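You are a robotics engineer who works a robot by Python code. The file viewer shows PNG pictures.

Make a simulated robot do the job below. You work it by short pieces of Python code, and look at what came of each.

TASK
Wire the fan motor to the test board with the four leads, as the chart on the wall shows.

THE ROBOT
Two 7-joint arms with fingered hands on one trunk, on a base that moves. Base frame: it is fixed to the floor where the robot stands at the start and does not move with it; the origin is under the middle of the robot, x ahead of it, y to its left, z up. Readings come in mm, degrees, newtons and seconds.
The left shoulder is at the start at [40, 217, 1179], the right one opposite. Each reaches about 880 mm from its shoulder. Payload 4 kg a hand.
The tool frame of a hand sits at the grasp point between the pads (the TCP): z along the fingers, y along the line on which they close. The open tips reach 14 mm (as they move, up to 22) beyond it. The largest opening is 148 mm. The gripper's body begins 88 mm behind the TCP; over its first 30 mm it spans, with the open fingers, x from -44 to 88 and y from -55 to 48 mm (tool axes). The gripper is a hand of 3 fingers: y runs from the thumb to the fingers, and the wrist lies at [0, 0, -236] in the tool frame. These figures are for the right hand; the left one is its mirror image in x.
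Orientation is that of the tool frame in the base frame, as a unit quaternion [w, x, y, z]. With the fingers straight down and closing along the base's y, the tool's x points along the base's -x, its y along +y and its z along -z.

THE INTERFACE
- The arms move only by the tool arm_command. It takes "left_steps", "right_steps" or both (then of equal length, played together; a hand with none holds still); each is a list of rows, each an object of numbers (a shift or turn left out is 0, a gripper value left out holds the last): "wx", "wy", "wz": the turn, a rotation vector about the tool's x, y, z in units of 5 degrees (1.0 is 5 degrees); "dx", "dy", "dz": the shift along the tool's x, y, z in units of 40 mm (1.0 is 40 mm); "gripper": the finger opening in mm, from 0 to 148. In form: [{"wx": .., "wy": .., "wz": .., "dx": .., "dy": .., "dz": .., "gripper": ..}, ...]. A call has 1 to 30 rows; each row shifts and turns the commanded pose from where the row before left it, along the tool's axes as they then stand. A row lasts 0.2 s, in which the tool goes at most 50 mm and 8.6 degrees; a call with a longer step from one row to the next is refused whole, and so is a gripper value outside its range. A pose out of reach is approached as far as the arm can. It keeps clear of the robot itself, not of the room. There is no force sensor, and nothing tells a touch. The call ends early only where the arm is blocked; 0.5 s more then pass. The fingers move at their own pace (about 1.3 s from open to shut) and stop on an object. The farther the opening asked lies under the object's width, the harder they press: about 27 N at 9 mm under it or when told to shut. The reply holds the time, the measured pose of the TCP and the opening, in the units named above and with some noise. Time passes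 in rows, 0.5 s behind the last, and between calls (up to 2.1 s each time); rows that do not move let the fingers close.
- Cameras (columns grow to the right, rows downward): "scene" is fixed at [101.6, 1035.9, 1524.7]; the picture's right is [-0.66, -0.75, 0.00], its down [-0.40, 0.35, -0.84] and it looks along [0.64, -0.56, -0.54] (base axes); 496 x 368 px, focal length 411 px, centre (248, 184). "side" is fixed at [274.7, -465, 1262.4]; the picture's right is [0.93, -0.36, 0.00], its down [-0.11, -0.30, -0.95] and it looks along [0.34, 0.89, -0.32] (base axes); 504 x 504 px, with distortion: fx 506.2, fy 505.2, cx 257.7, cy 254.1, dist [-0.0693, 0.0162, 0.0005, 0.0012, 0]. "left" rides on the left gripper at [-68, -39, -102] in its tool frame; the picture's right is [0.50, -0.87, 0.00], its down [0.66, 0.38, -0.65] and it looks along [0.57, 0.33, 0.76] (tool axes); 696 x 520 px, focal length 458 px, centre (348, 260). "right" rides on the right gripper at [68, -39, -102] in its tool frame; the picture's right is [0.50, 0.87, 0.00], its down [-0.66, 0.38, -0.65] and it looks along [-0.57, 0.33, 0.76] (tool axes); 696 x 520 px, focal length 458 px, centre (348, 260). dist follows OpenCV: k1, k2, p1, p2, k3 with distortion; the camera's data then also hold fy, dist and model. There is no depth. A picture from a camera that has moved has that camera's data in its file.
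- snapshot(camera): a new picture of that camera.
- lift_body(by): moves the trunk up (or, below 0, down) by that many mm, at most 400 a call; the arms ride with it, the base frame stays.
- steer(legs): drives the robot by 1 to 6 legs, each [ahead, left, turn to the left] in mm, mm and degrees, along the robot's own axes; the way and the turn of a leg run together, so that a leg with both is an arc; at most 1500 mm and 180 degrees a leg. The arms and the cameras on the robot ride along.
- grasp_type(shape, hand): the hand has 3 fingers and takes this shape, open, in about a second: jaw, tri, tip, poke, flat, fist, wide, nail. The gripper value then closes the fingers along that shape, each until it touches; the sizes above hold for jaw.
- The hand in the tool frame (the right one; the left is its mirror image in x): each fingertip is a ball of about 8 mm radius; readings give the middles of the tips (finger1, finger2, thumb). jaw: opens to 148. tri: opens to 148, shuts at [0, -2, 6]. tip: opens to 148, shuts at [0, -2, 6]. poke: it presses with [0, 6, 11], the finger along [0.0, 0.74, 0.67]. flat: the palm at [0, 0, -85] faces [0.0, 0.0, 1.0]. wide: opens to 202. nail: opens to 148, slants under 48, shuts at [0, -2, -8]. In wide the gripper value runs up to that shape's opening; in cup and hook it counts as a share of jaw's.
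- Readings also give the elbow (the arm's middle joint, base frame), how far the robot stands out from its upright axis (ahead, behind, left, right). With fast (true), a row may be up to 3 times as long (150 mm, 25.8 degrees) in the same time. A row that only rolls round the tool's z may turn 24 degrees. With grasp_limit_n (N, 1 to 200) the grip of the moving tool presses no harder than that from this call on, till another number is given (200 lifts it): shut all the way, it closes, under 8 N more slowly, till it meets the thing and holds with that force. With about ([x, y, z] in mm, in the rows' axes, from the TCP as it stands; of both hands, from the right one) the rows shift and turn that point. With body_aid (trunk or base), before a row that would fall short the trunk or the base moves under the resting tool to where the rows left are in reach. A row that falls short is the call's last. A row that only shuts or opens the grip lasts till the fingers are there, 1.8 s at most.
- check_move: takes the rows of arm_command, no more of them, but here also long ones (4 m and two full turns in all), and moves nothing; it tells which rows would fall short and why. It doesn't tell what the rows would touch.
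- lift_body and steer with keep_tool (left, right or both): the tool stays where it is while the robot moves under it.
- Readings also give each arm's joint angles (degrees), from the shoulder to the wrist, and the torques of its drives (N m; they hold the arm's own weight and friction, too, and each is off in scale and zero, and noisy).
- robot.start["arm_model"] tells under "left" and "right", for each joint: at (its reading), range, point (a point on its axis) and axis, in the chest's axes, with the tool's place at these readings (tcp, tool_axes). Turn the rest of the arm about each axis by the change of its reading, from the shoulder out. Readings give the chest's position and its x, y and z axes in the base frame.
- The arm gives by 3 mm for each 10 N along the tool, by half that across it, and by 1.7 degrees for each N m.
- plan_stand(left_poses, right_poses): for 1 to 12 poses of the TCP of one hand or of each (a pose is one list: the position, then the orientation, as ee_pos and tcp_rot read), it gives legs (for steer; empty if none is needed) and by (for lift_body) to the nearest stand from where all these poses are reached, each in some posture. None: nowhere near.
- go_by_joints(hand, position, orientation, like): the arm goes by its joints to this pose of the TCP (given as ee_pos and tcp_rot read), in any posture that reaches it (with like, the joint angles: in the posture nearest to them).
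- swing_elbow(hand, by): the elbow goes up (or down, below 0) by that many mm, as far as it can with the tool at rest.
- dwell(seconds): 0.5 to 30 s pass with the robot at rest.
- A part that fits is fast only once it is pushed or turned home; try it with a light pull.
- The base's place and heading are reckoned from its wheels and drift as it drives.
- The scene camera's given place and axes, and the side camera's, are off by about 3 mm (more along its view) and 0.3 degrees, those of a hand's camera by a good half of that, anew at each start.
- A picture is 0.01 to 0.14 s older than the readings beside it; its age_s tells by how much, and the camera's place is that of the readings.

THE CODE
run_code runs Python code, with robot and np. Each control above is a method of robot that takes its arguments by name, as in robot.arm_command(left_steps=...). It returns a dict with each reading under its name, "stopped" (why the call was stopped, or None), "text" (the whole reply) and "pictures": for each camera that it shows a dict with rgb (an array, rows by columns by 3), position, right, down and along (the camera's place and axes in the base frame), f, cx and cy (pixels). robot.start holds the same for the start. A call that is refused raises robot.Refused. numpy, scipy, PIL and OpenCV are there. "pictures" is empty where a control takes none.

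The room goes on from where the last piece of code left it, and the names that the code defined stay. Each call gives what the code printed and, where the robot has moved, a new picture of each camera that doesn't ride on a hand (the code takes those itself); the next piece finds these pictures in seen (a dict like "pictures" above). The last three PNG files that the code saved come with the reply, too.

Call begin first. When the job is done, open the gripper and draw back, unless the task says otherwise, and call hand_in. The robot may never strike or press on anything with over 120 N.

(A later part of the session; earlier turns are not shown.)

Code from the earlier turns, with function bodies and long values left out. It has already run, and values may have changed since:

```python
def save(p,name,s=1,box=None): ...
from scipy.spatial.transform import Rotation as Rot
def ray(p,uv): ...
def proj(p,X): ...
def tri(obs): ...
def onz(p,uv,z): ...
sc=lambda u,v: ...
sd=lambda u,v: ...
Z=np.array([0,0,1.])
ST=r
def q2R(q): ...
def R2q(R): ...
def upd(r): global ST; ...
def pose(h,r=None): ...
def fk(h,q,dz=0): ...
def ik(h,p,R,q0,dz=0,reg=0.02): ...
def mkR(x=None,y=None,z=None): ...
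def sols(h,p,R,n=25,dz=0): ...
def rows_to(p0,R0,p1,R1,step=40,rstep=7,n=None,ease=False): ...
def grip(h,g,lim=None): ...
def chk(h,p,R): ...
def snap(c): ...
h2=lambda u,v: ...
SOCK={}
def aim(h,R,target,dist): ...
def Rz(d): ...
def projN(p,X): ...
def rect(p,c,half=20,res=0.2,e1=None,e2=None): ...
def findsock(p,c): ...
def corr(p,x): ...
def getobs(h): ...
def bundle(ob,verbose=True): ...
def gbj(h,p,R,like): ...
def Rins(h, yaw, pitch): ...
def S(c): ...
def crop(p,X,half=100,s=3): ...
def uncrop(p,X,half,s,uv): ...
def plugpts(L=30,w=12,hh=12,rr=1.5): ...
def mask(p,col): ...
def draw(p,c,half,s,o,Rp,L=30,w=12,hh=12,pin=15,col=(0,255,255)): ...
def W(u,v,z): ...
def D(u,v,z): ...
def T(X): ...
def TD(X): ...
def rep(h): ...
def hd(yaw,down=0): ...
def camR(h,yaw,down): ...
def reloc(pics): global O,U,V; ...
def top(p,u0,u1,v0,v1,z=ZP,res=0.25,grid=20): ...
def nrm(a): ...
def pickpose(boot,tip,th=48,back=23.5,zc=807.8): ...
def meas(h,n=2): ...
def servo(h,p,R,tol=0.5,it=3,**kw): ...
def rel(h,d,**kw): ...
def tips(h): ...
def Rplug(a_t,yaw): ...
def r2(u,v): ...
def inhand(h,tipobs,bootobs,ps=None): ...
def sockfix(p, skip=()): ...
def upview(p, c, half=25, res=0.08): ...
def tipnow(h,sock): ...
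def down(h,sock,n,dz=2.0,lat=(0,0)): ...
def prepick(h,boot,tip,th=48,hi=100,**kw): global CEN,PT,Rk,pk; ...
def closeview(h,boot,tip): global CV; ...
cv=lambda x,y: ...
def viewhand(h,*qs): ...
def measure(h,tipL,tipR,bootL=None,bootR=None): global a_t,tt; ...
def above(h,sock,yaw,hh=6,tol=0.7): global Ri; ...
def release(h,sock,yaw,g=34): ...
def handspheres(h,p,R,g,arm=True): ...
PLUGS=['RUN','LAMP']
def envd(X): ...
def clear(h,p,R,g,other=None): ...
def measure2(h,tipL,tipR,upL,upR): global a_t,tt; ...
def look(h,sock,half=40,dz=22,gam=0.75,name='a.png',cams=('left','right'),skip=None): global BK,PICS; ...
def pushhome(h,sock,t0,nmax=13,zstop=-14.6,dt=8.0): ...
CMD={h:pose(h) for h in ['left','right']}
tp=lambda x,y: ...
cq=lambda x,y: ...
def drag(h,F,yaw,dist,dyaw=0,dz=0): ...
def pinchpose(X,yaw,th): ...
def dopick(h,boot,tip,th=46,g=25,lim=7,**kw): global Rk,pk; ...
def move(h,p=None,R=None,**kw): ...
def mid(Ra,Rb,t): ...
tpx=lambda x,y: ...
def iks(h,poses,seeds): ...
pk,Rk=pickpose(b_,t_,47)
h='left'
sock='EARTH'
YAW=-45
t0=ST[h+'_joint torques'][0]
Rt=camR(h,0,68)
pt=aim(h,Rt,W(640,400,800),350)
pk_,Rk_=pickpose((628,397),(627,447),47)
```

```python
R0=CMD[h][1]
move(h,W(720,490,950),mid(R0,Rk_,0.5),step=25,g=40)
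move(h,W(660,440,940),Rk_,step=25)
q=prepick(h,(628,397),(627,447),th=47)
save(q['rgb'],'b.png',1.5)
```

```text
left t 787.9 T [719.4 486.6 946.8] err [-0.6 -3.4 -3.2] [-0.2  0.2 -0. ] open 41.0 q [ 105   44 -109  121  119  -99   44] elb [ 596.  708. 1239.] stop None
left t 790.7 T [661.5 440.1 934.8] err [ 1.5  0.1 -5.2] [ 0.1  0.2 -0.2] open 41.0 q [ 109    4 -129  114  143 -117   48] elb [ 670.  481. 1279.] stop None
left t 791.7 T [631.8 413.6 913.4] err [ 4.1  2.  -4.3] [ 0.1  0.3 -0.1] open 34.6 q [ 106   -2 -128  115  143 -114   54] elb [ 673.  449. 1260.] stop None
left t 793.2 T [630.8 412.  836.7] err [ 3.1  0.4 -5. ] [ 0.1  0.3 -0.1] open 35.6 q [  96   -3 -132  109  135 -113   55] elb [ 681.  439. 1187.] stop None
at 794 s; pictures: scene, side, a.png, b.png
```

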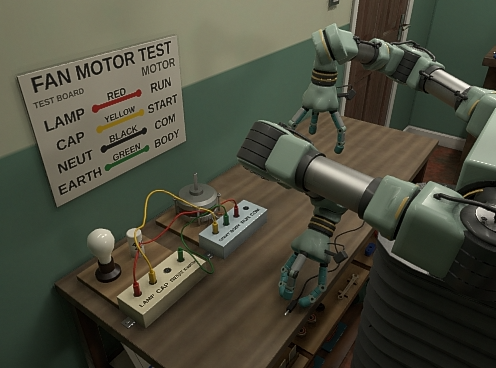

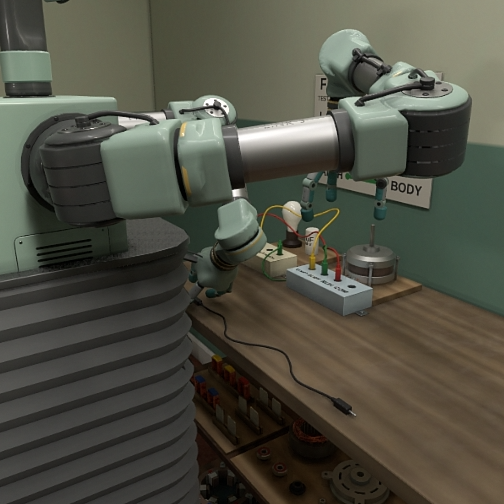

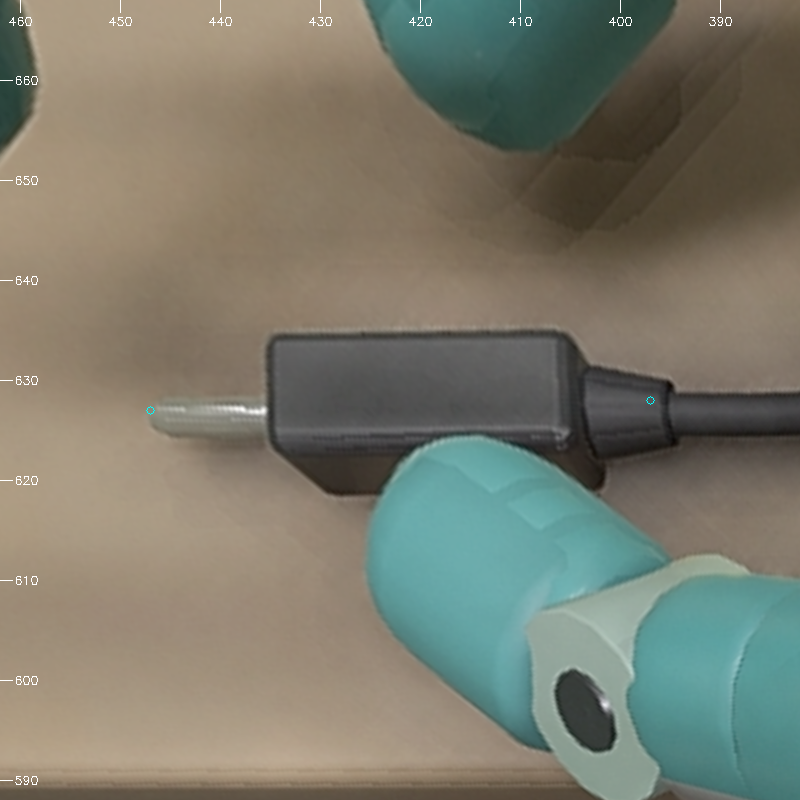

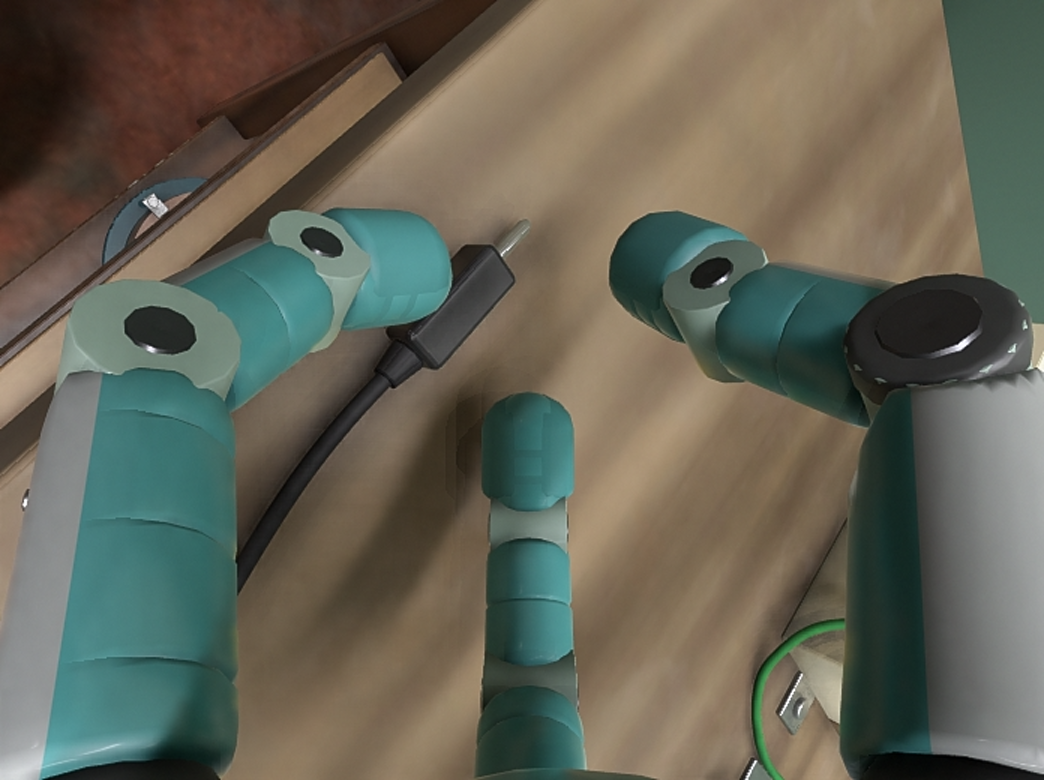

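```python
print(cv(672,413),cv(150,418))
dopick(h,cv(672,413),cv(150,418),th=46,lim=7)
```

```text
(np.float64(626.7), np.float64(394.8)) (np.float64(626.2), np.float64(447.0))
left open 25.8 [[-15.8, 8.9, 4.3], [15.0, 9.2, 5.1], [0.2, -18.7, 5.3]]
left t 796.0 T [626.8 409.3 835.8] err [ 3.4 -0.9 -4.2] [-0.1  0.1 -0.1] open 25.1 q [  96   -3 -132  110  134 -112   56] elb [ 682.  439. 1188.] stop None
servo left 1 res [-0.08 -0.58  0.88] [0.02 0.14 0.46] q [  95   -3 -132  109  133 -112   56] elb [ 683.  442. 1177.]
[-0.19  0.78  5.58] [812.04 811.75] [15.75, 0.79, 5.01, -0.66, 0.29, -0.53, -0.19]
[-0.18 -1.89  2.68] [809.16 808.84] [15.44, -0.4, 4.61, -0.63, 0.23, -0.45, -0.14]
[ 0.39 -0.28  2.48] [809.73 809.37] [15.0, 0.69, 4.14, -0.01, 0.07, -0.36, -0.03]
[-0.2   0.27 -0.22] [808.61 808.  ] [13.15, 0.07, 3.92, -0.52, -0.25, 0.15, -0.03]
[ 0.22 -0.13 -0.22] [808.41 807.35] [11.74, -0.69, 4.41, -1.57, -0.54, 0.61, -0.2]
[ 0.35 -1.39  1.38] [808.72 809.06] [10.74, -0.42, 4.01, -1.27, -0.69, 1.09, -0.12]
left open 8.3 [[-12.3, 3.6, 4.3], [12.3, 3.6, 4.6], [-0.5, -10.2, 4.9]]
[ 0.99 -0.82 -3.42] [808.77 808.47 818.24] [13.73, 0.71, 3.64, -0.34, 0.14, -0.05, -0.12]
[-0.01  0.64  1.58] [813.05 813.33 821.73] [[-11.3, 4.2, 4.7], [11.8, 3.8, 4.6], [0.4, -8.2, 5.0]] [16.27, 0.74, 4.7, -0.19, 0.38, -0.46, -0.14]
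left t 810.7 T [628.5 410.1 850.1] err [ 2.8 -0.8 -3.4] [0.1 0.1 0.4] open 7.3 q [  99   -3 -131  111  136 -111   54] elb [ 683.  441. 1203.] stop None
[[-11.3, 4.2, 4.7], [11.8, 3.8, 4.6], [-0.3, -7.5, 5.9]]
at 811 s; pictures: scene, side, a.png
```

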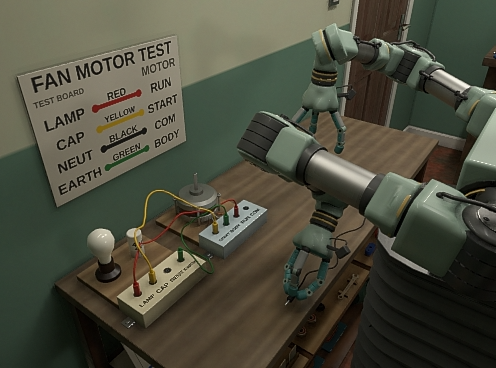

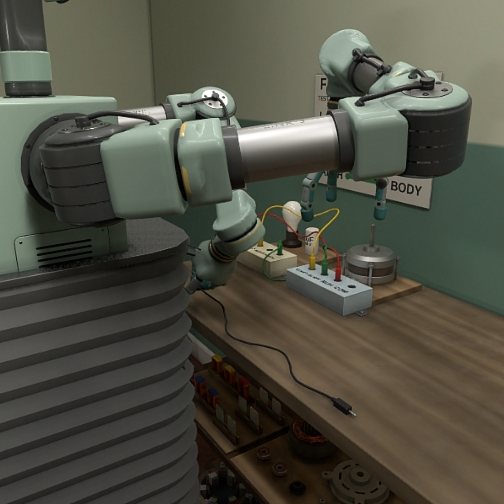

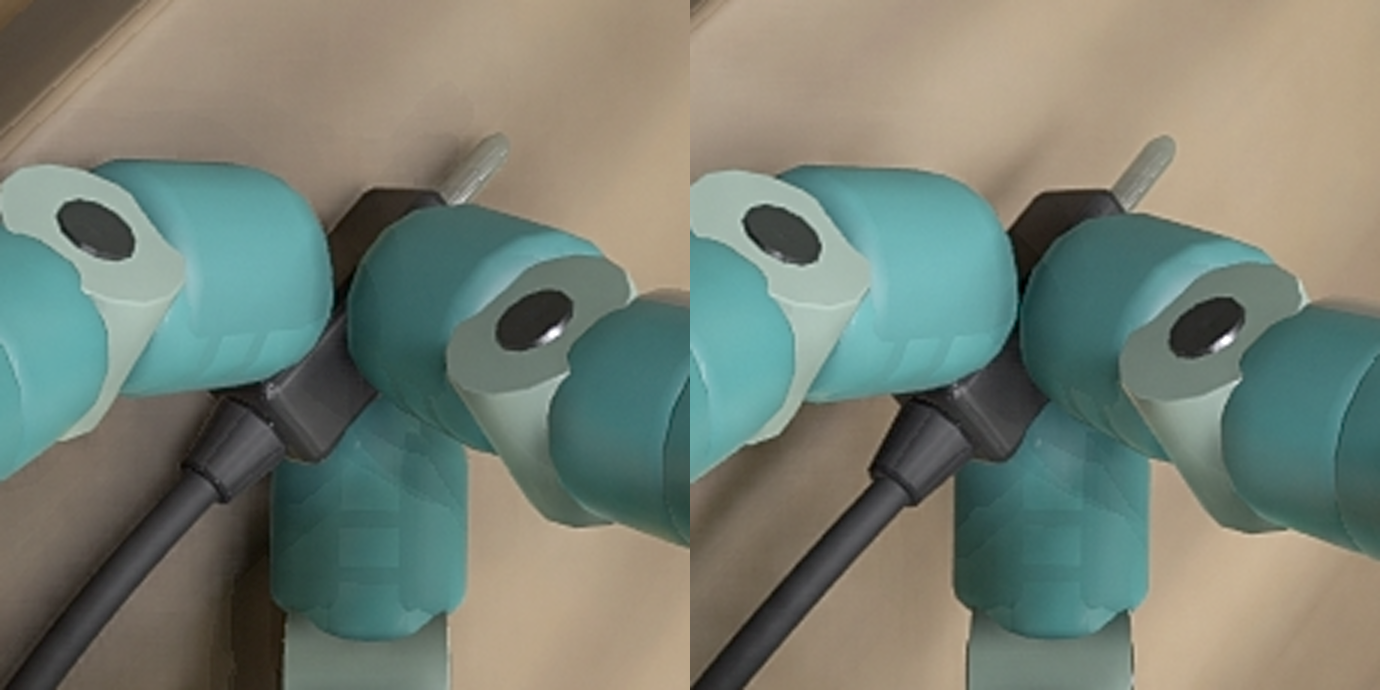

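```python
sock='NEUT';YAW=-45
tt=np.array([0,-14,38.]);a_t=nrm([0,-.65,.76]);Ri=Rplug(a_t,YAW)
move(h,W(660,430,885),Rk,step=15);print(ST[h+'_fingertips'])
move(h,W(720,490,905),Rk,step=15);print(ST[h+'_fingertips'])
move(h,W(765,530,920),mid(Rk,Ri,0.5),step=15,rstep=5);print(ST[h+'_fingertips'])
move(h,W(820,555,925),Ri,step=15,rstep=5);print(ST[h+'_fingertips'])
for y in (-30,-45,-60):
    R_=Rplug(a_t,y);clear(h,SOCK[sock]-Z*14-R_@tt,R_,12);clear(h,SOCK[sock]-Z*14-R_@tt,R_,28)
p=S('left'); save(p['rgb'],'a.png',1.5)
p=S('side'); save(p['rgb'],'b.png',2)
```

```text
left t 812.0 T [660.  429.8 880.1] err [-0.  -0.2 -4.9] [ 0.1  0.3 -0.1] open 7.4 q [ 103    2 -131  111  137 -114   48] elb [ 680.  466. 1235.] stop None
[[-10.6, 4.2, 5.9], [11.8, 3.8, 4.6], [-0.3, -7.5, 5.9]]
left t 813.8 T [720.6 490.1 901.7] err [ 0.6  0.1 -3.3] [ 0.1  0.3 -0.1] open 7.4 q [ 105   12 -132  106  133 -117   37] elb [ 675.  533. 1248.] stop None
[[-10.6, 4.2, 5.9], [10.9, 5.2, 4.2], [-0.3, -7.5, 5.9]]
left t 817.1 T [765.7 530.3 915.3] err [ 0.7  0.3 -4.7] [-0.3  0.2  0.2] open 7.8 q [ 102   48 -111  112  112  -93   26] elb [ 583.  732. 1218.] stop None
[[-10.9, 4.0, 5.0], [12.0, 5.3, 5.9], [-0.3, -7.5, 5.9]]
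left t 820.4 T [819.5 552.5 922.7] err [-0.5 -2.5 -2.3] [-0.2  0.3  0.1] open 7.8 q [ 83  69 -95 108 102 -46   3] elb [ 475.  811. 1160.] stop None
[[-10.9, 4.0, 5.0], [12.0, 5.3, 5.9], [-0.3, -7.5, 5.9]]
left [891. 535. 868.] {'table': (41.8, 'f-90'), 'box2': (-2.9, 'f-90'), 'LAMP': (37.3, 'f30'), 'CAP': (3.0, 'f30'), 'EARTH': (13.0, 'f150')}
left [891. 535. 868.] {'table': (38.9, 'f-90'), 'box2': (-5.8, 'f-90'), 'LAMP': (37.0, 'f30'), 'CAP': (3.9, 'f30'), 'EARTH': (10.5, 'f150')}
left [893. 538. 868.] {'table': (41.8, 'f-90'), 'box2': (-2.9, 'f-90'), 'LAMP': (42.8, 'f30'), 'CAP': (9.4, 'f30'), 'EARTH': (20.5, 'f150')}
left [893. 538. 868.] {'table': (38.9, 'f-90'), 'box2': (-5.8, 'f-90'), 'LAMP': (43.2, 'f30'), 'CAP': (11.9, 'f30'), 'EARTH': (18.5, 'f150')}
left [896. 541. 868.] {'table': (41.8, 'f-90'), 'box2': (-2.9, 'f-90'), 'LAMP': (28.7, 'f-90'), 'CAP': (6.3, 'f-90'), 'EARTH': (27.5, 'f150')}
left [896. 541. 868.] {'table': (38.9, 'f-90'), 'box2': (-5.8, 'f-90'), 'LAMP': (28.6, 'f-90'), 'CAP': (6.1, 'f-90'), 'EARTH': (24.5, 'f150')}
at 820 s; pictures: scene, side, a.png, b.png
```

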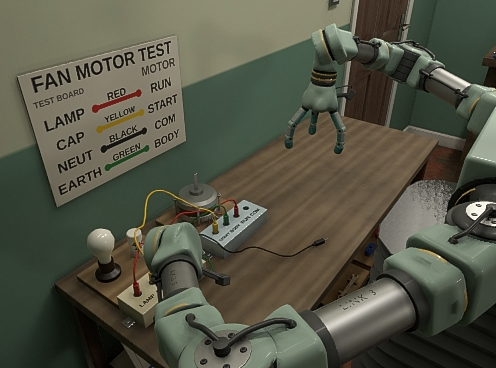

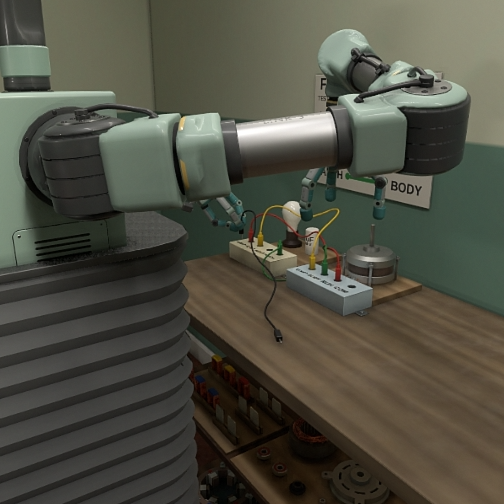

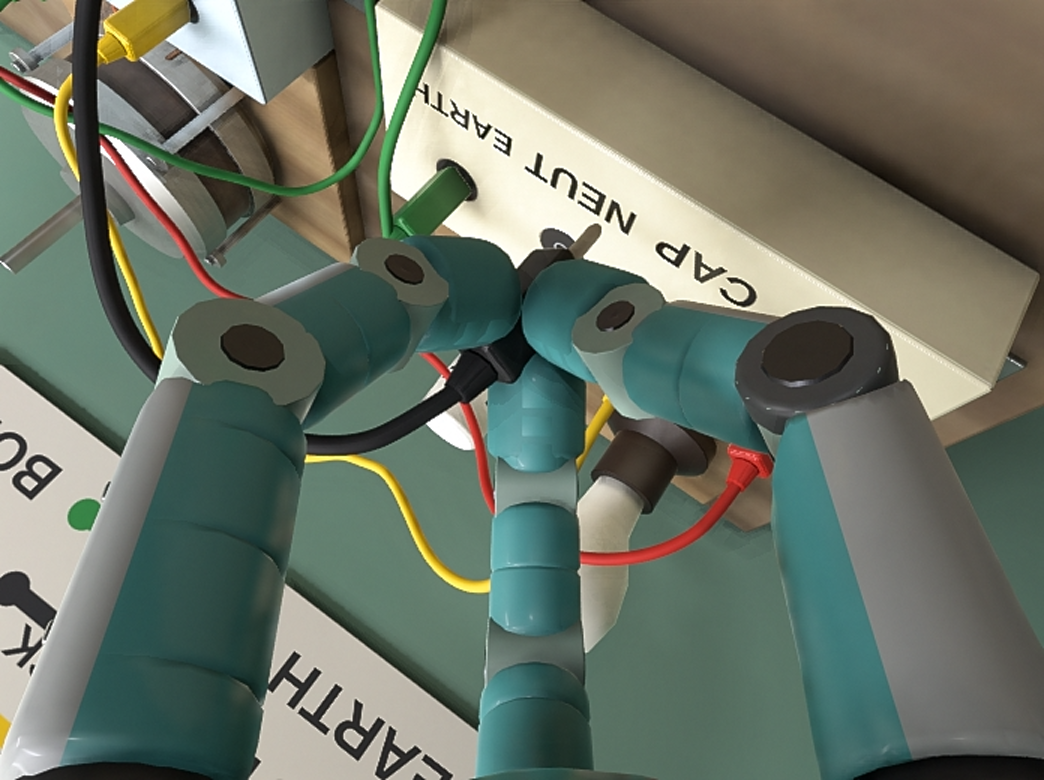

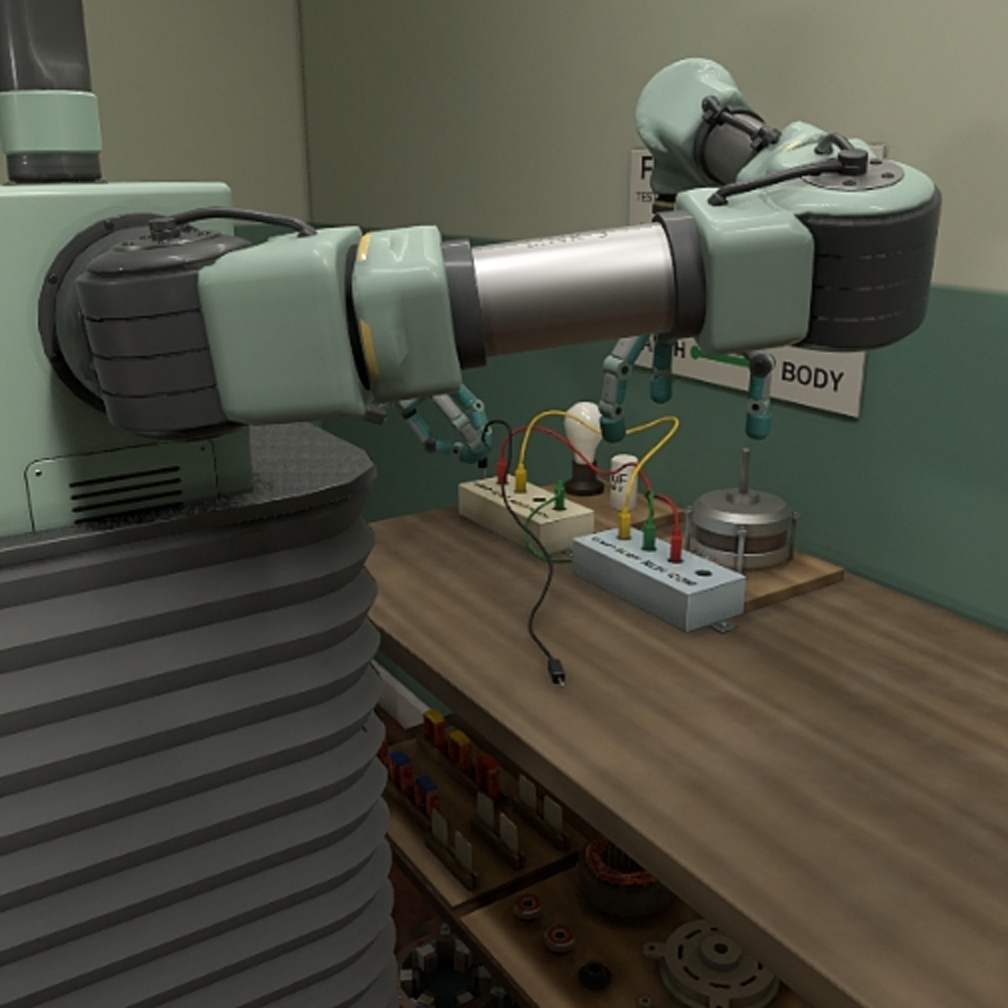

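```python
YAW=-48;Ri=Rplug(a_t,YAW);pl=SOCK[sock]+Z*22-Ri@tt
move(h,pl+Z*10-D(30,0,0),Ri,step=12);print(ST[h+'_fingertips'])
move(h,pl,Ri,step=8);print(ST[h+'_fingertips'])
Rr=camR('right',68,33);pr=aim('right',Rr,SOCK[sock]+Z*25,350)+Z*10
clear('right',pr,Rr,118,other=(h,pl,Ri,12));chk('right',pr,Rr)
move('right',pr+Z*40-D(20,40,0),Rr,step=25)
move('right',pr,Rr,step=20);upd(robot.dwell(seconds=0.5))
look(h,sock,half=40,dz=38)
save(PICS[1]['rgb'],'b.png',1.5)
```

```text
left t 821.7 T [865.1 538.6 910.1] err [ 1.8 -0.2 -4.1] [-0.2  0.5  0.3] open 7.8 q [ 81  61 -93  96 109 -47  -6] elb [ 517.  784. 1142.] stop None
[[-10.9, 4.0, 5.0], [12.0, 5.3, 5.9], [-0.3, -7.5, 5.9]]
left t 823.8 T [895.5 540.8 899.4] err [ 2.2  2.  -4.8] [-0.1  0.4  0.3] open 6.6 q [ 80  57 -91  88 113 -48 -12] elb [ 536.  770. 1138.] stop None
[[-12.8, 3.7, 5.7], [10.1, 4.0, 6.7], [0.5, -6.9, 3.9]]
right [832. 352. 994.] {}
every row is in reach
right fingertips at the last pose, as now bent (base frame): [[671.0, 506.0, 980.0], [745.0, 593.0, 1008.0], [787.0, 487.0, 980.0]]
right t 826.2 T [ 811.1  311.7 1033.9] err [-0.8 -0.7 -0. ] [ 0. -0. -0.] open 117.7 q [  86   11  -68   88  122 -117  -14] elb [ 685.    5. 1167.] stop None
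right t 827.4 T [832.1 350.1 994.4] err [ 0.2 -2.3  0.5] [ 0.  -0.   0.1] open 117.7 q [  81    4  -66   78  113 -115  -20] elb [ 684.   50. 1133.] stop None
fix ['NEUT'] [ 0.5   0.6   0.13 -0.05  0.04  0.02] chi 2.2
no sockets
at 828 s; pictures: scene, side, a.png, b.png
```

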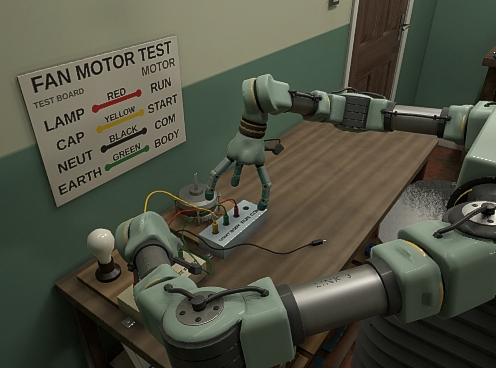

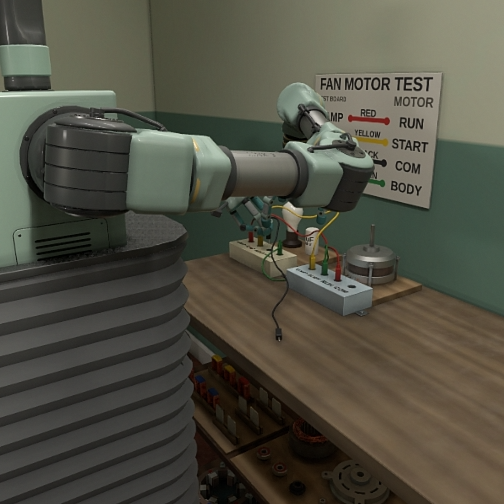

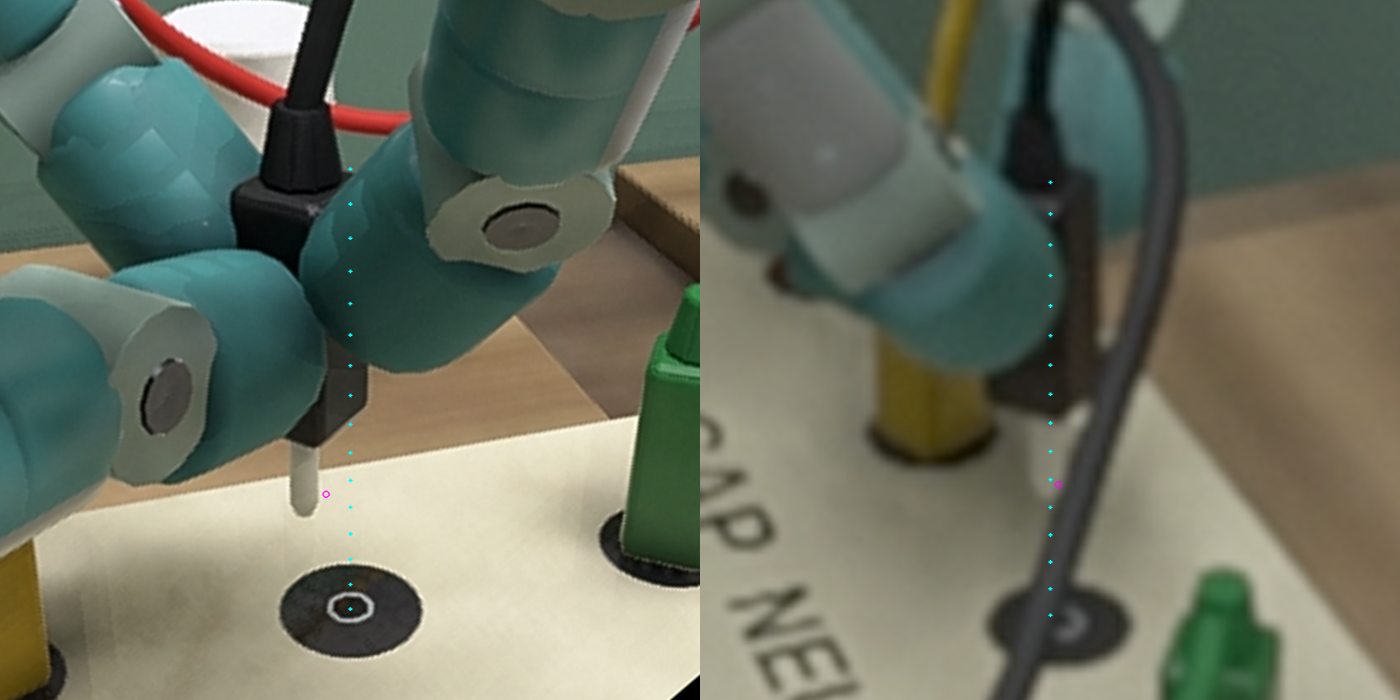

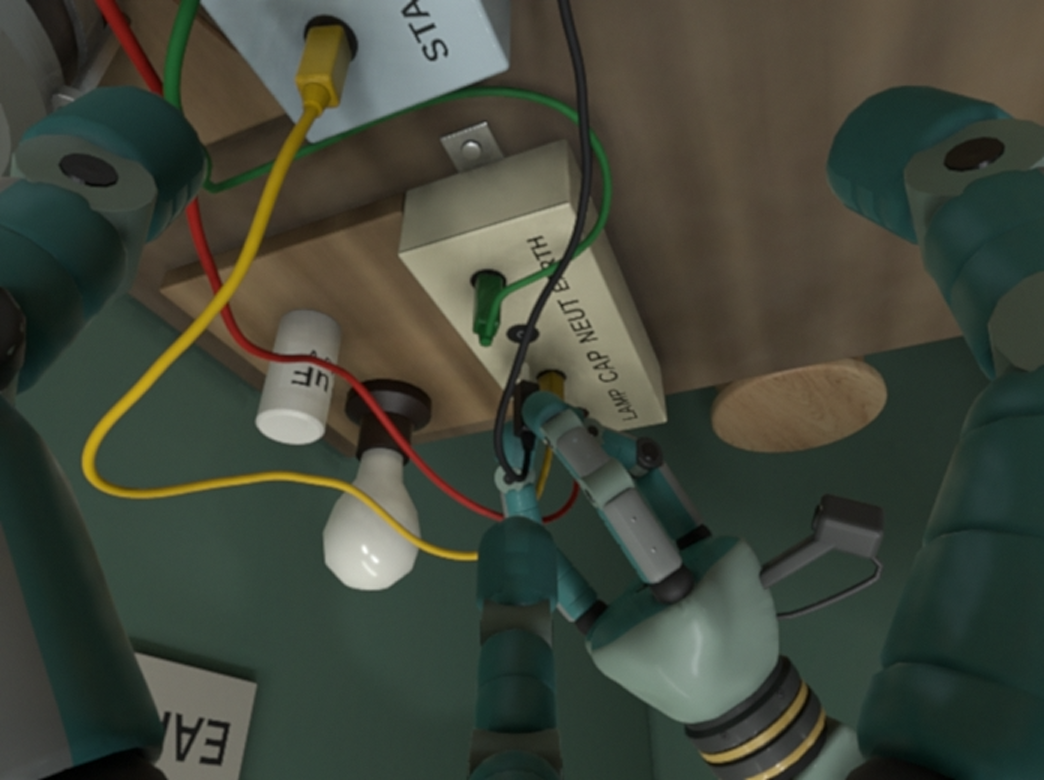

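```python
Rr=camR('right',57,32);pr=aim('right',Rr,SOCK[sock]+Z*25,345)+Z*10
clear('right',pr,Rr,118,other=(h,pl-Z*36,Ri,12))
move('right',pr,Rr,step=20);upd(robot.dwell(seconds=0.5))
look(h,sock,half=40,dz=38)
```

```text
right [801. 371. 988.] {}
right t 828.8 T [800.6 372.1 989.2] err [-0.2  1.   1.2] [-0.1 -0.1 -0.2] open 117.7 q [  82    4  -71   87  110 -112   -1] elb [ 684.   52. 1137.] stop None
fix ['NEUT'] [ 0.6   0.56  0.11 -0.05  0.05  0.02] chi 2.4
fix ['NEUT'] [-0.38 -0.04 -0.01  0.01 -0.07 -0.01] chi 0.9
at 830 s; pictures: scene, side, a.png
```

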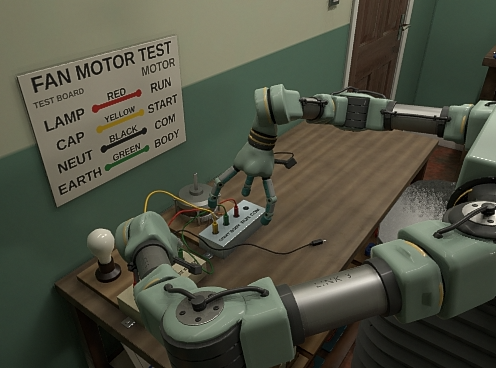

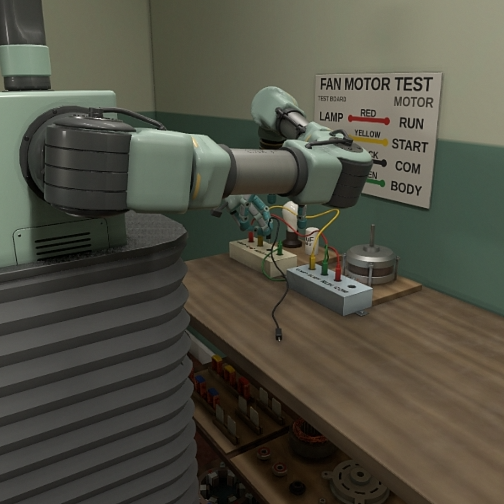

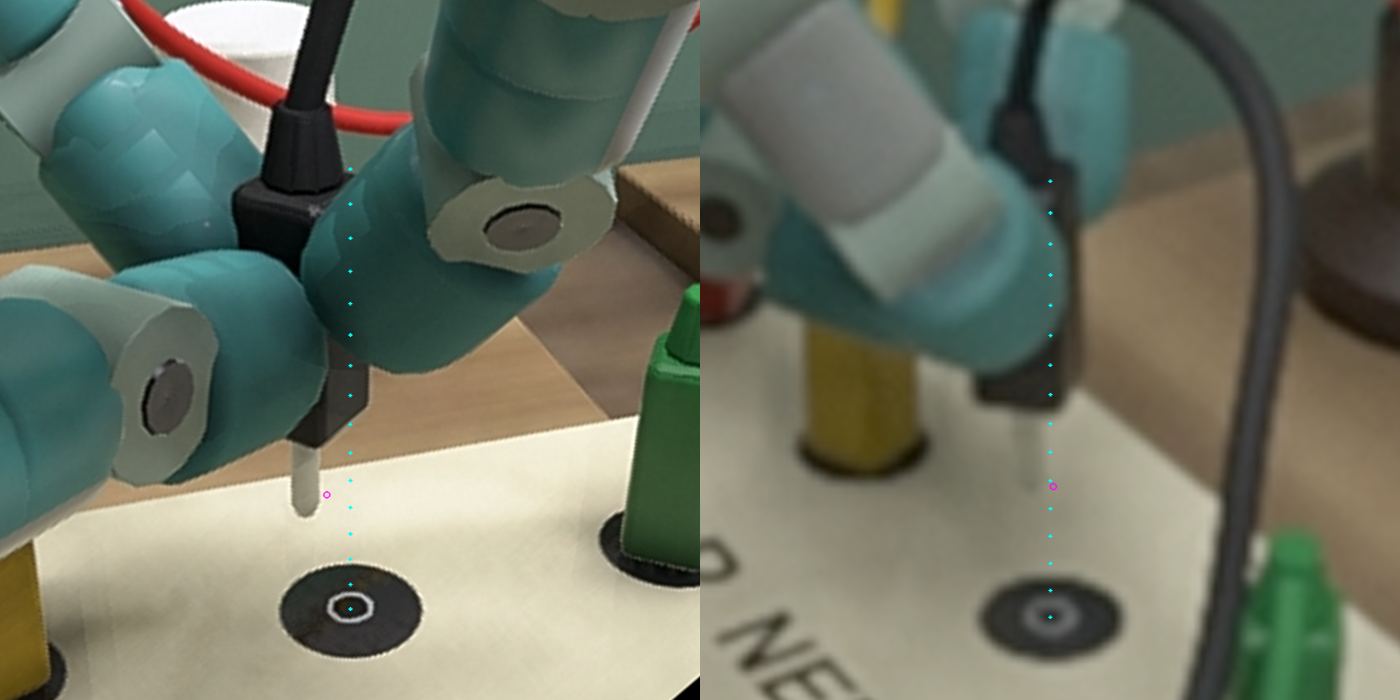

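```python
measure2(h,(305,516),(1031,494),(303,110),(1021,115))
Rn=Rplug(a_t,YAW);clear(h,SOCK[sock]-Z*14-Rn@tt,Rn,12);clear(h,SOCK[sock]-Z*14-Rn@tt,Rn,28)
above(h,sock,YAW,hh=5);print(ST[h+'_fingertips'])
look(h,sock,half=25,dz=14)
```

```text
tip [903.66 533.73 859.02] [0.25 0.25] [  1.27 -17.55  37.8 ] axis [  2.92 -63.72  77.01] tilt [  1.48   0.36 -57.28]
left [895. 536. 871.] {'table': (44.6, 'f-90'), 'box2': (-0.1, 'f-90'), 'LAMP': (46.4, 'f30'), 'CAP': (13.9, 'f30'), 'EARTH': (17.6, 'f150')}
left [895. 536. 871.] {'table': (41.9, 'f-90'), 'box2': (-2.8, 'f-90'), 'LAMP': (46.6, 'f-90'), 'CAP': (15.6, 'f-90'), 'EARTH': (15.4, 'f150')}
servo left 2 res [-0.   -0.48  0.05] [-0.03 -0.19 -0.19] q [ 79  56 -92  88 112 -47  -9] elb [ 545.  767. 1135.]
[[-12.8, 3.7, 5.7], [10.1, 4.0, 6.7], [-0.2, -6.2, 4.2]]
no sockets
no sockets
at 837 s; pictures: scene, side, a.png
```

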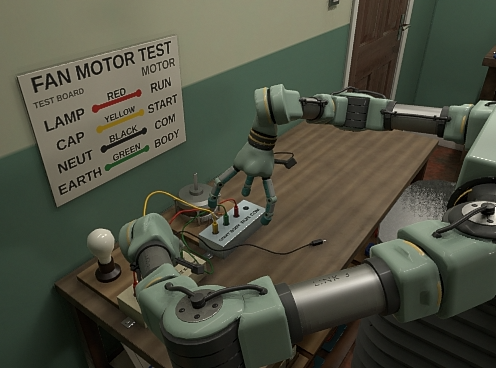

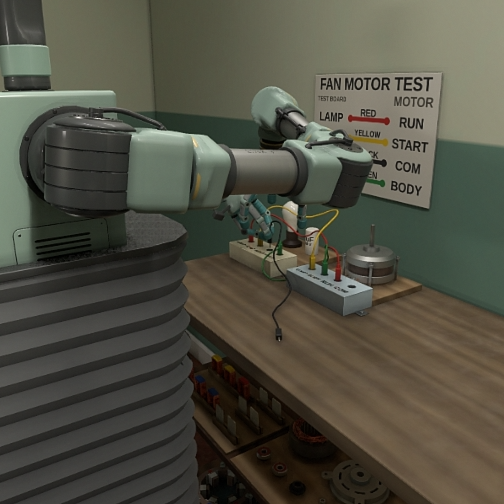

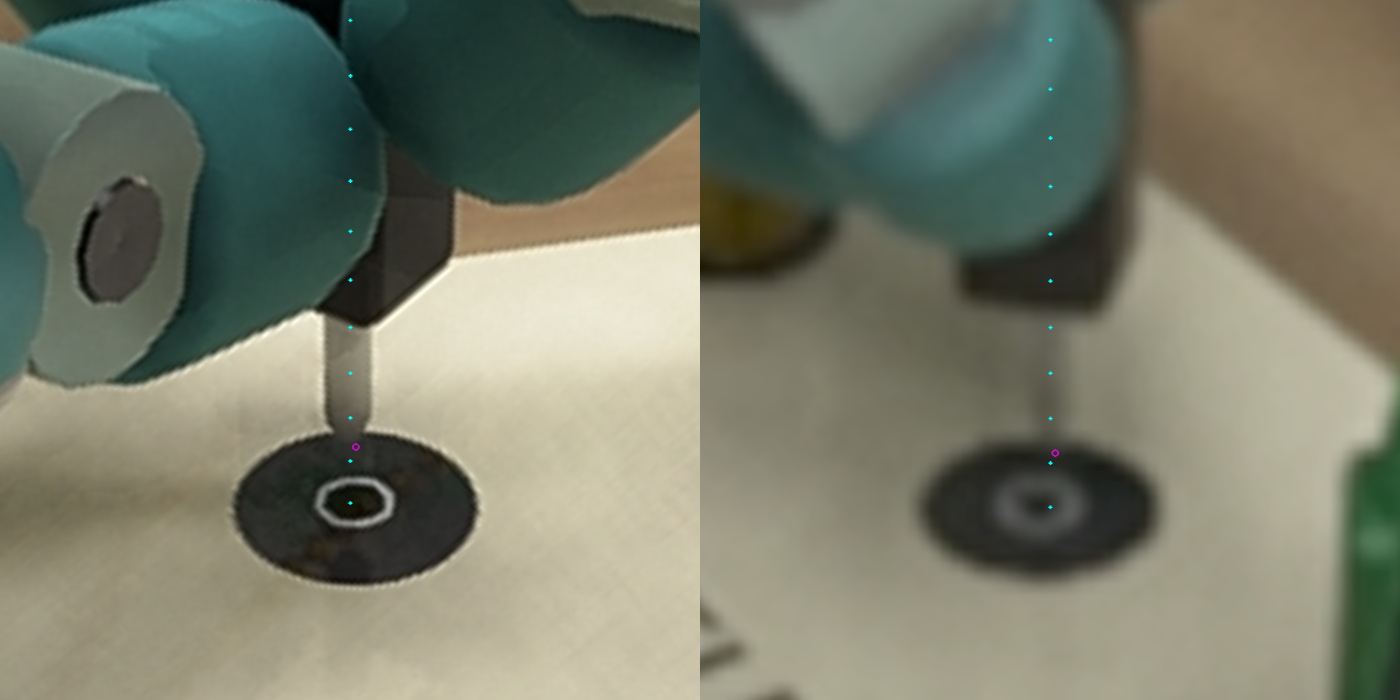

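```python
def latfix(sock,dL,dR,s=14.):
    E=[TD(nrm(np.cross(nrm(SOCK[sock]-p['position']),Z)))[:2] for p in PICS]
    x=np.linalg.solve(np.array(E),np.array([dL,dR])/s);print(E,x);return x
x=latfix(sock,7,-8)
t0=ST[h+'_joint torques'][0];print(ST[h+'_joint torques'],tipnow(h,sock))
down(h,sock,2,1.5,lat=x*0.8)
down(h,sock,2,2.0)
look(h,sock,half=25,dz=14)
```

```text
[array([-0.23, -0.97]), array([ 0.83, -0.55])] [-0.89 -0.3 ]
[15.55, 2.42, 7.31, -0.14, 0.25, 0.35, -0.08] [ 0.12 -0.45  5.13]
[1.62 0.42 3.14] cmd [-1.22 -0.97  8.2 ] [15.98, 1.17, 7.01, -0.58, 0.32, 0.42, -0.18] [[-12.8, 3.7, 5.7], [10.1, 4.0, 6.7], [-0.2, -6.2, 4.2]]
[1.44 0.37 3.23] cmd [-1.57 -1.09  6.7 ] [15.95, 2.31, 7.4, 0.11, 0.15, 0.36, -0.05] [[-12.8, 3.7, 5.7], [10.1, 4.0, 6.7], [-0.2, -6.2, 4.2]]
[-0.56 -0.3   0.43] cmd [-1.57 -1.09  4.7 ] [15.15, 1.24, 7.7, -0.55, 0.16, 0.43, -0.12] [[-12.8, 3.7, 5.7], [10.1, 4.0, 6.7], [-0.2, -6.2, 4.2]]
[-0.18  0.62 -0.46] cmd [-1.57 -1.09  2.7 ] [16.04, 2.36, 7.23, 0.01, 0.13, 0.39, -0.06] [[-12.8, 3.7, 5.7], [10.1, 4.0, 6.7], [-0.2, -6.2, 4.2]]
no sockets
no sockets
at 839 s; pictures: scene, side, a.png
```

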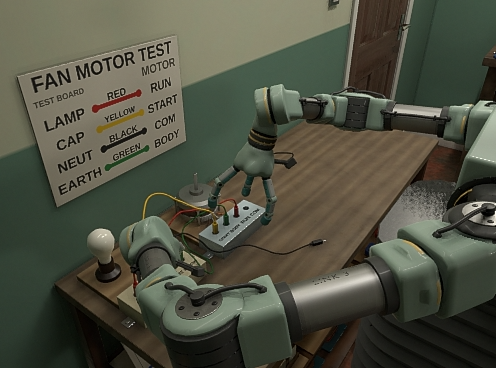

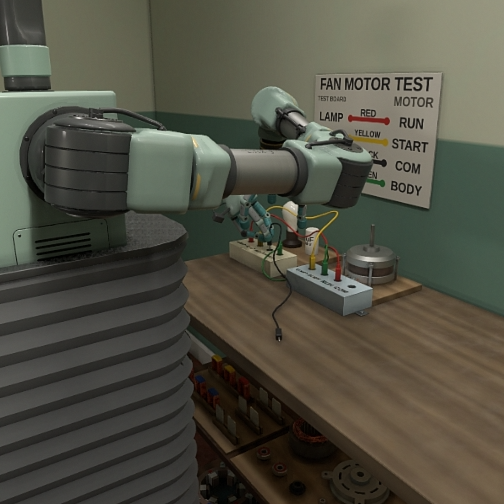

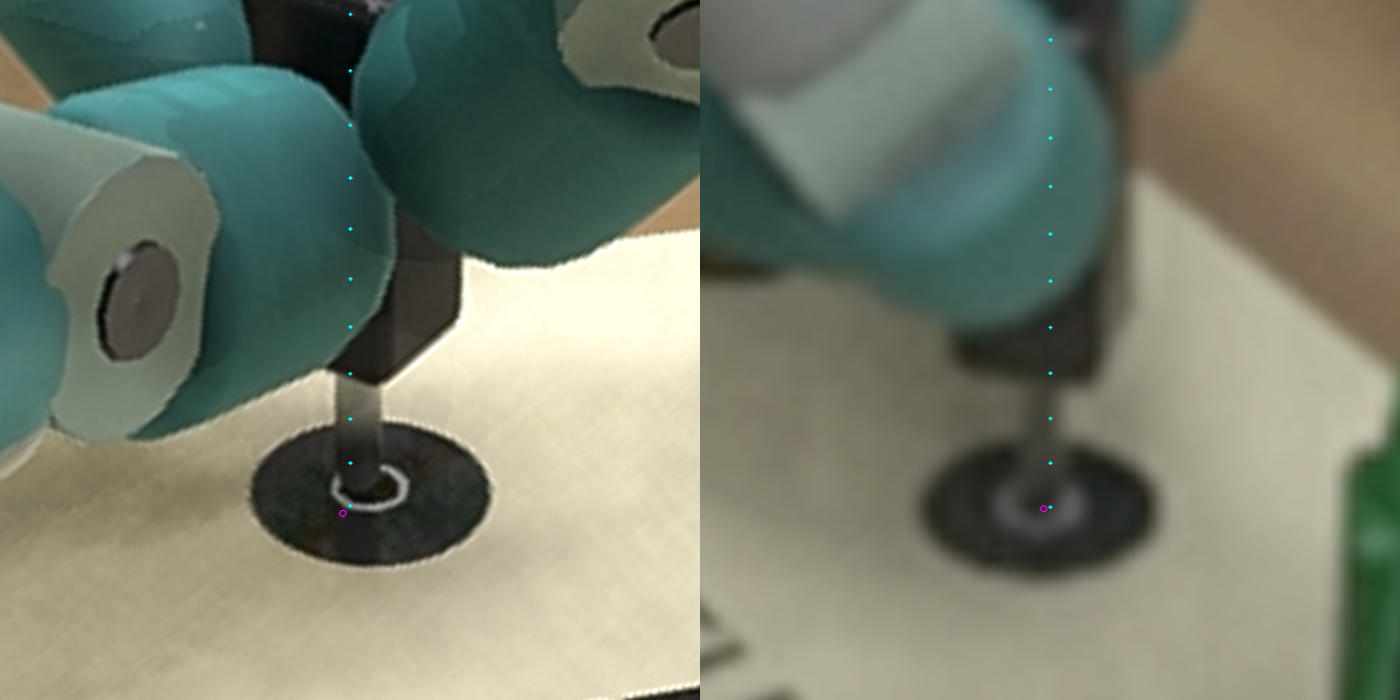

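```python
x=latfix(sock,10,0)
down(h,sock,2,2.0,lat=x)
look(h,sock,half=25,dz=14)
```

```text
[array([-0.23, -0.97]), array([ 0.83, -0.55])] [-0.42 -0.63]
[-0.6  -0.31 -1.36] cmd [-1.78 -1.41  0.7 ] [14.98, 2.72, 6.91, 0.04, 0.06, 0.33, -0.05] [[-12.8, 3.7, 5.7], [10.1, 4.0, 6.7], [-0.2, -6.2, 4.2]]
[ 0.32 -0.27 -4.65] cmd [-1.99 -1.72 -1.3 ] [13.8, 1.35, 6.3, -0.47, 0.05, 0.1, -0.09] [[-12.8, 3.7, 5.7], [10.1, 4.0, 6.7], [-0.2, -6.2, 4.2]]
no sockets
no sockets
at 840 s; pictures: scene, side, a.png
```

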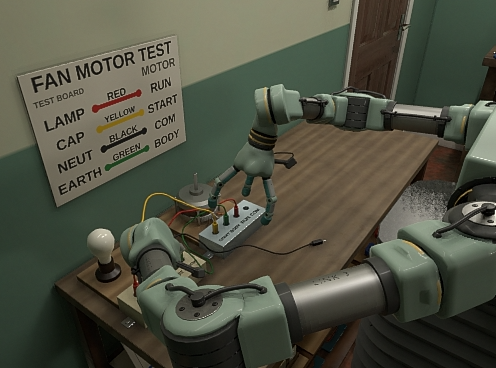

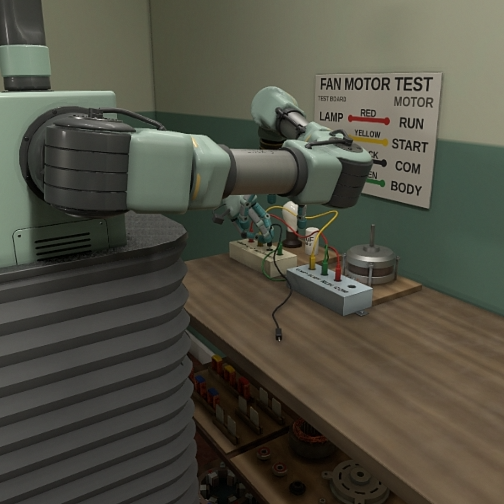

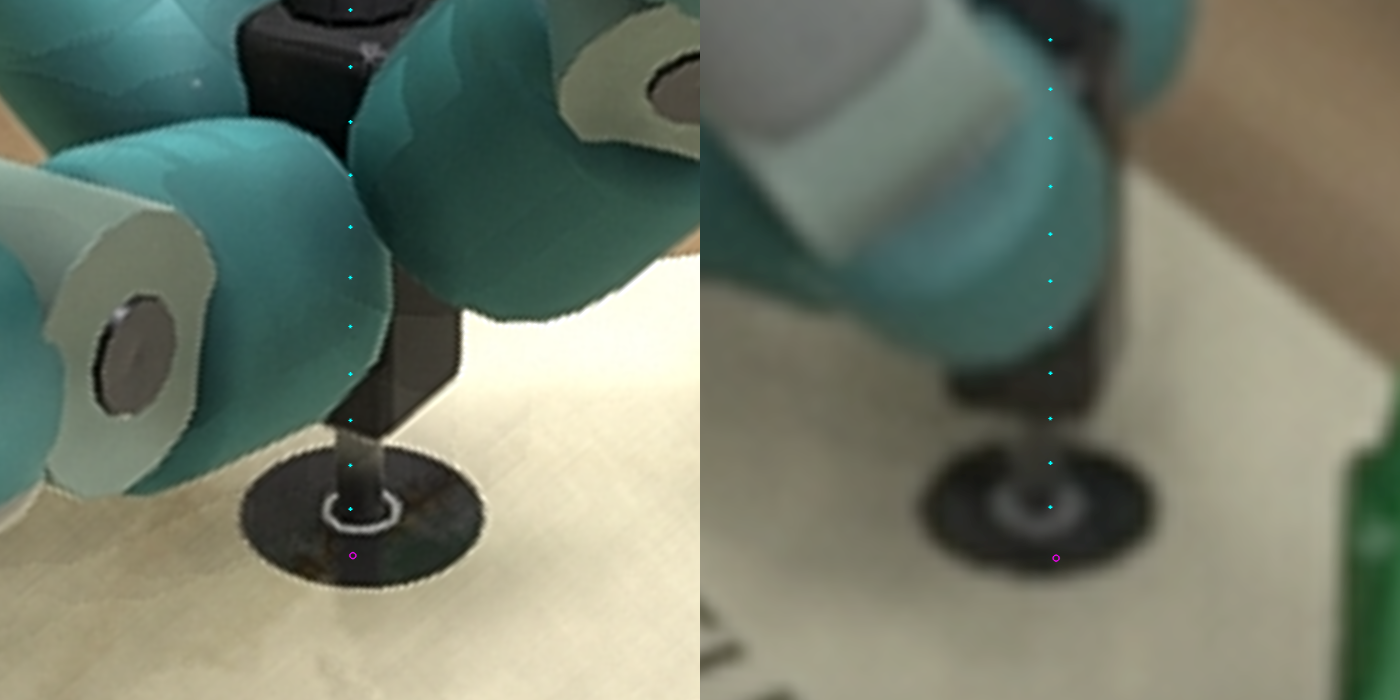

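```python
grip(h,0,20);upd(robot.dwell(seconds=0.5))
pushhome(h,sock,t0)
look(h,sock,half=28,dz=16)
```

```text
left open 5.9 [[-10.1, 3.4, 4.7], [10.8, 3.2, 5.1], [0.0, -4.6, 2.4]]
[-0.92  0.29 -6.83] cmd [-1.99 -1.72 -3.3 ] [13.05, 0.42, 6.3, -0.48, 0.19, -0.05, -0.16] [[-10.1, 3.4, 4.7], [10.8, 3.2, 5.1], [0.0, -4.6, 2.4]]
[-0.16 -0.55 -7.56] cmd [-1.99 -1.72 -5.3 ] [13.92, 1.06, 5.98, 0.31, 0.1, 0.19, -0.04] [[-10.1, 3.4, 4.7], [10.8, 3.2, 5.1], [0.0, -4.6, 2.4]]
[-1.52 -0.83 -8.15] cmd [-1.99 -1.72 -7.3 ] [12.45, 1.34, 5.95, -0.09, 0.17, 0.03, -0.11] [[-10.1, 3.4, 4.7], [10.8, 3.2, 5.1], [0.0, -4.6, 2.4]]
[-1.8  -1.   -9.02] cmd [-1.99 -1.72 -9.3 ] [11.68, 1.52, 5.13, 0.06, 0.07, -0.17, -0.1] [[-10.1, 3.4, 4.7], [11.2, 3.9, 5.1], [0.0, -4.6, 2.4]]
[ -0.29  -0.2  -10.12] cmd [ -1.99  -1.72 -11.3 ] [10.78, 0.18, 4.64, -0.33, 0.0, -0.3, -0.11] [[-10.1, 3.4, 4.7], [11.2, 3.9, 5.1], [-0.2, -3.3, 3.5]]
[ -0.34   0.98 -10.88] cmd [ -1.99  -1.72 -13.3 ] [10.15, -0.22, 4.1, -0.51, -0.03, -0.39, -0.12] [[-10.1, 3.4, 4.7], [11.2, 3.9, 5.1], [1.0, -3.4, 2.2]]
[ -1.42   0.45 -11.97] cmd [ -1.99  -1.72 -15.3 ] [8.47, 0.75, 3.13, -0.74, -0.02, -0.62, -0.08] [[-10.8, 4.1, 4.8], [11.2, 3.9, 5.1], [1.0, -3.4, 2.2]]
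[ -0.53   0.62 -15.78] cmd [ -1.99  -1.72 -17.3 ] [10.15, 0.6, 4.05, -1.09, -0.05, -0.36, -0.1] [[-10.8, 4.1, 4.8], [11.2, 3.9, 5.1], [1.0, -3.4, 2.2]]
no sockets
no sockets
at 846 s; pictures: scene, side, a.png
```

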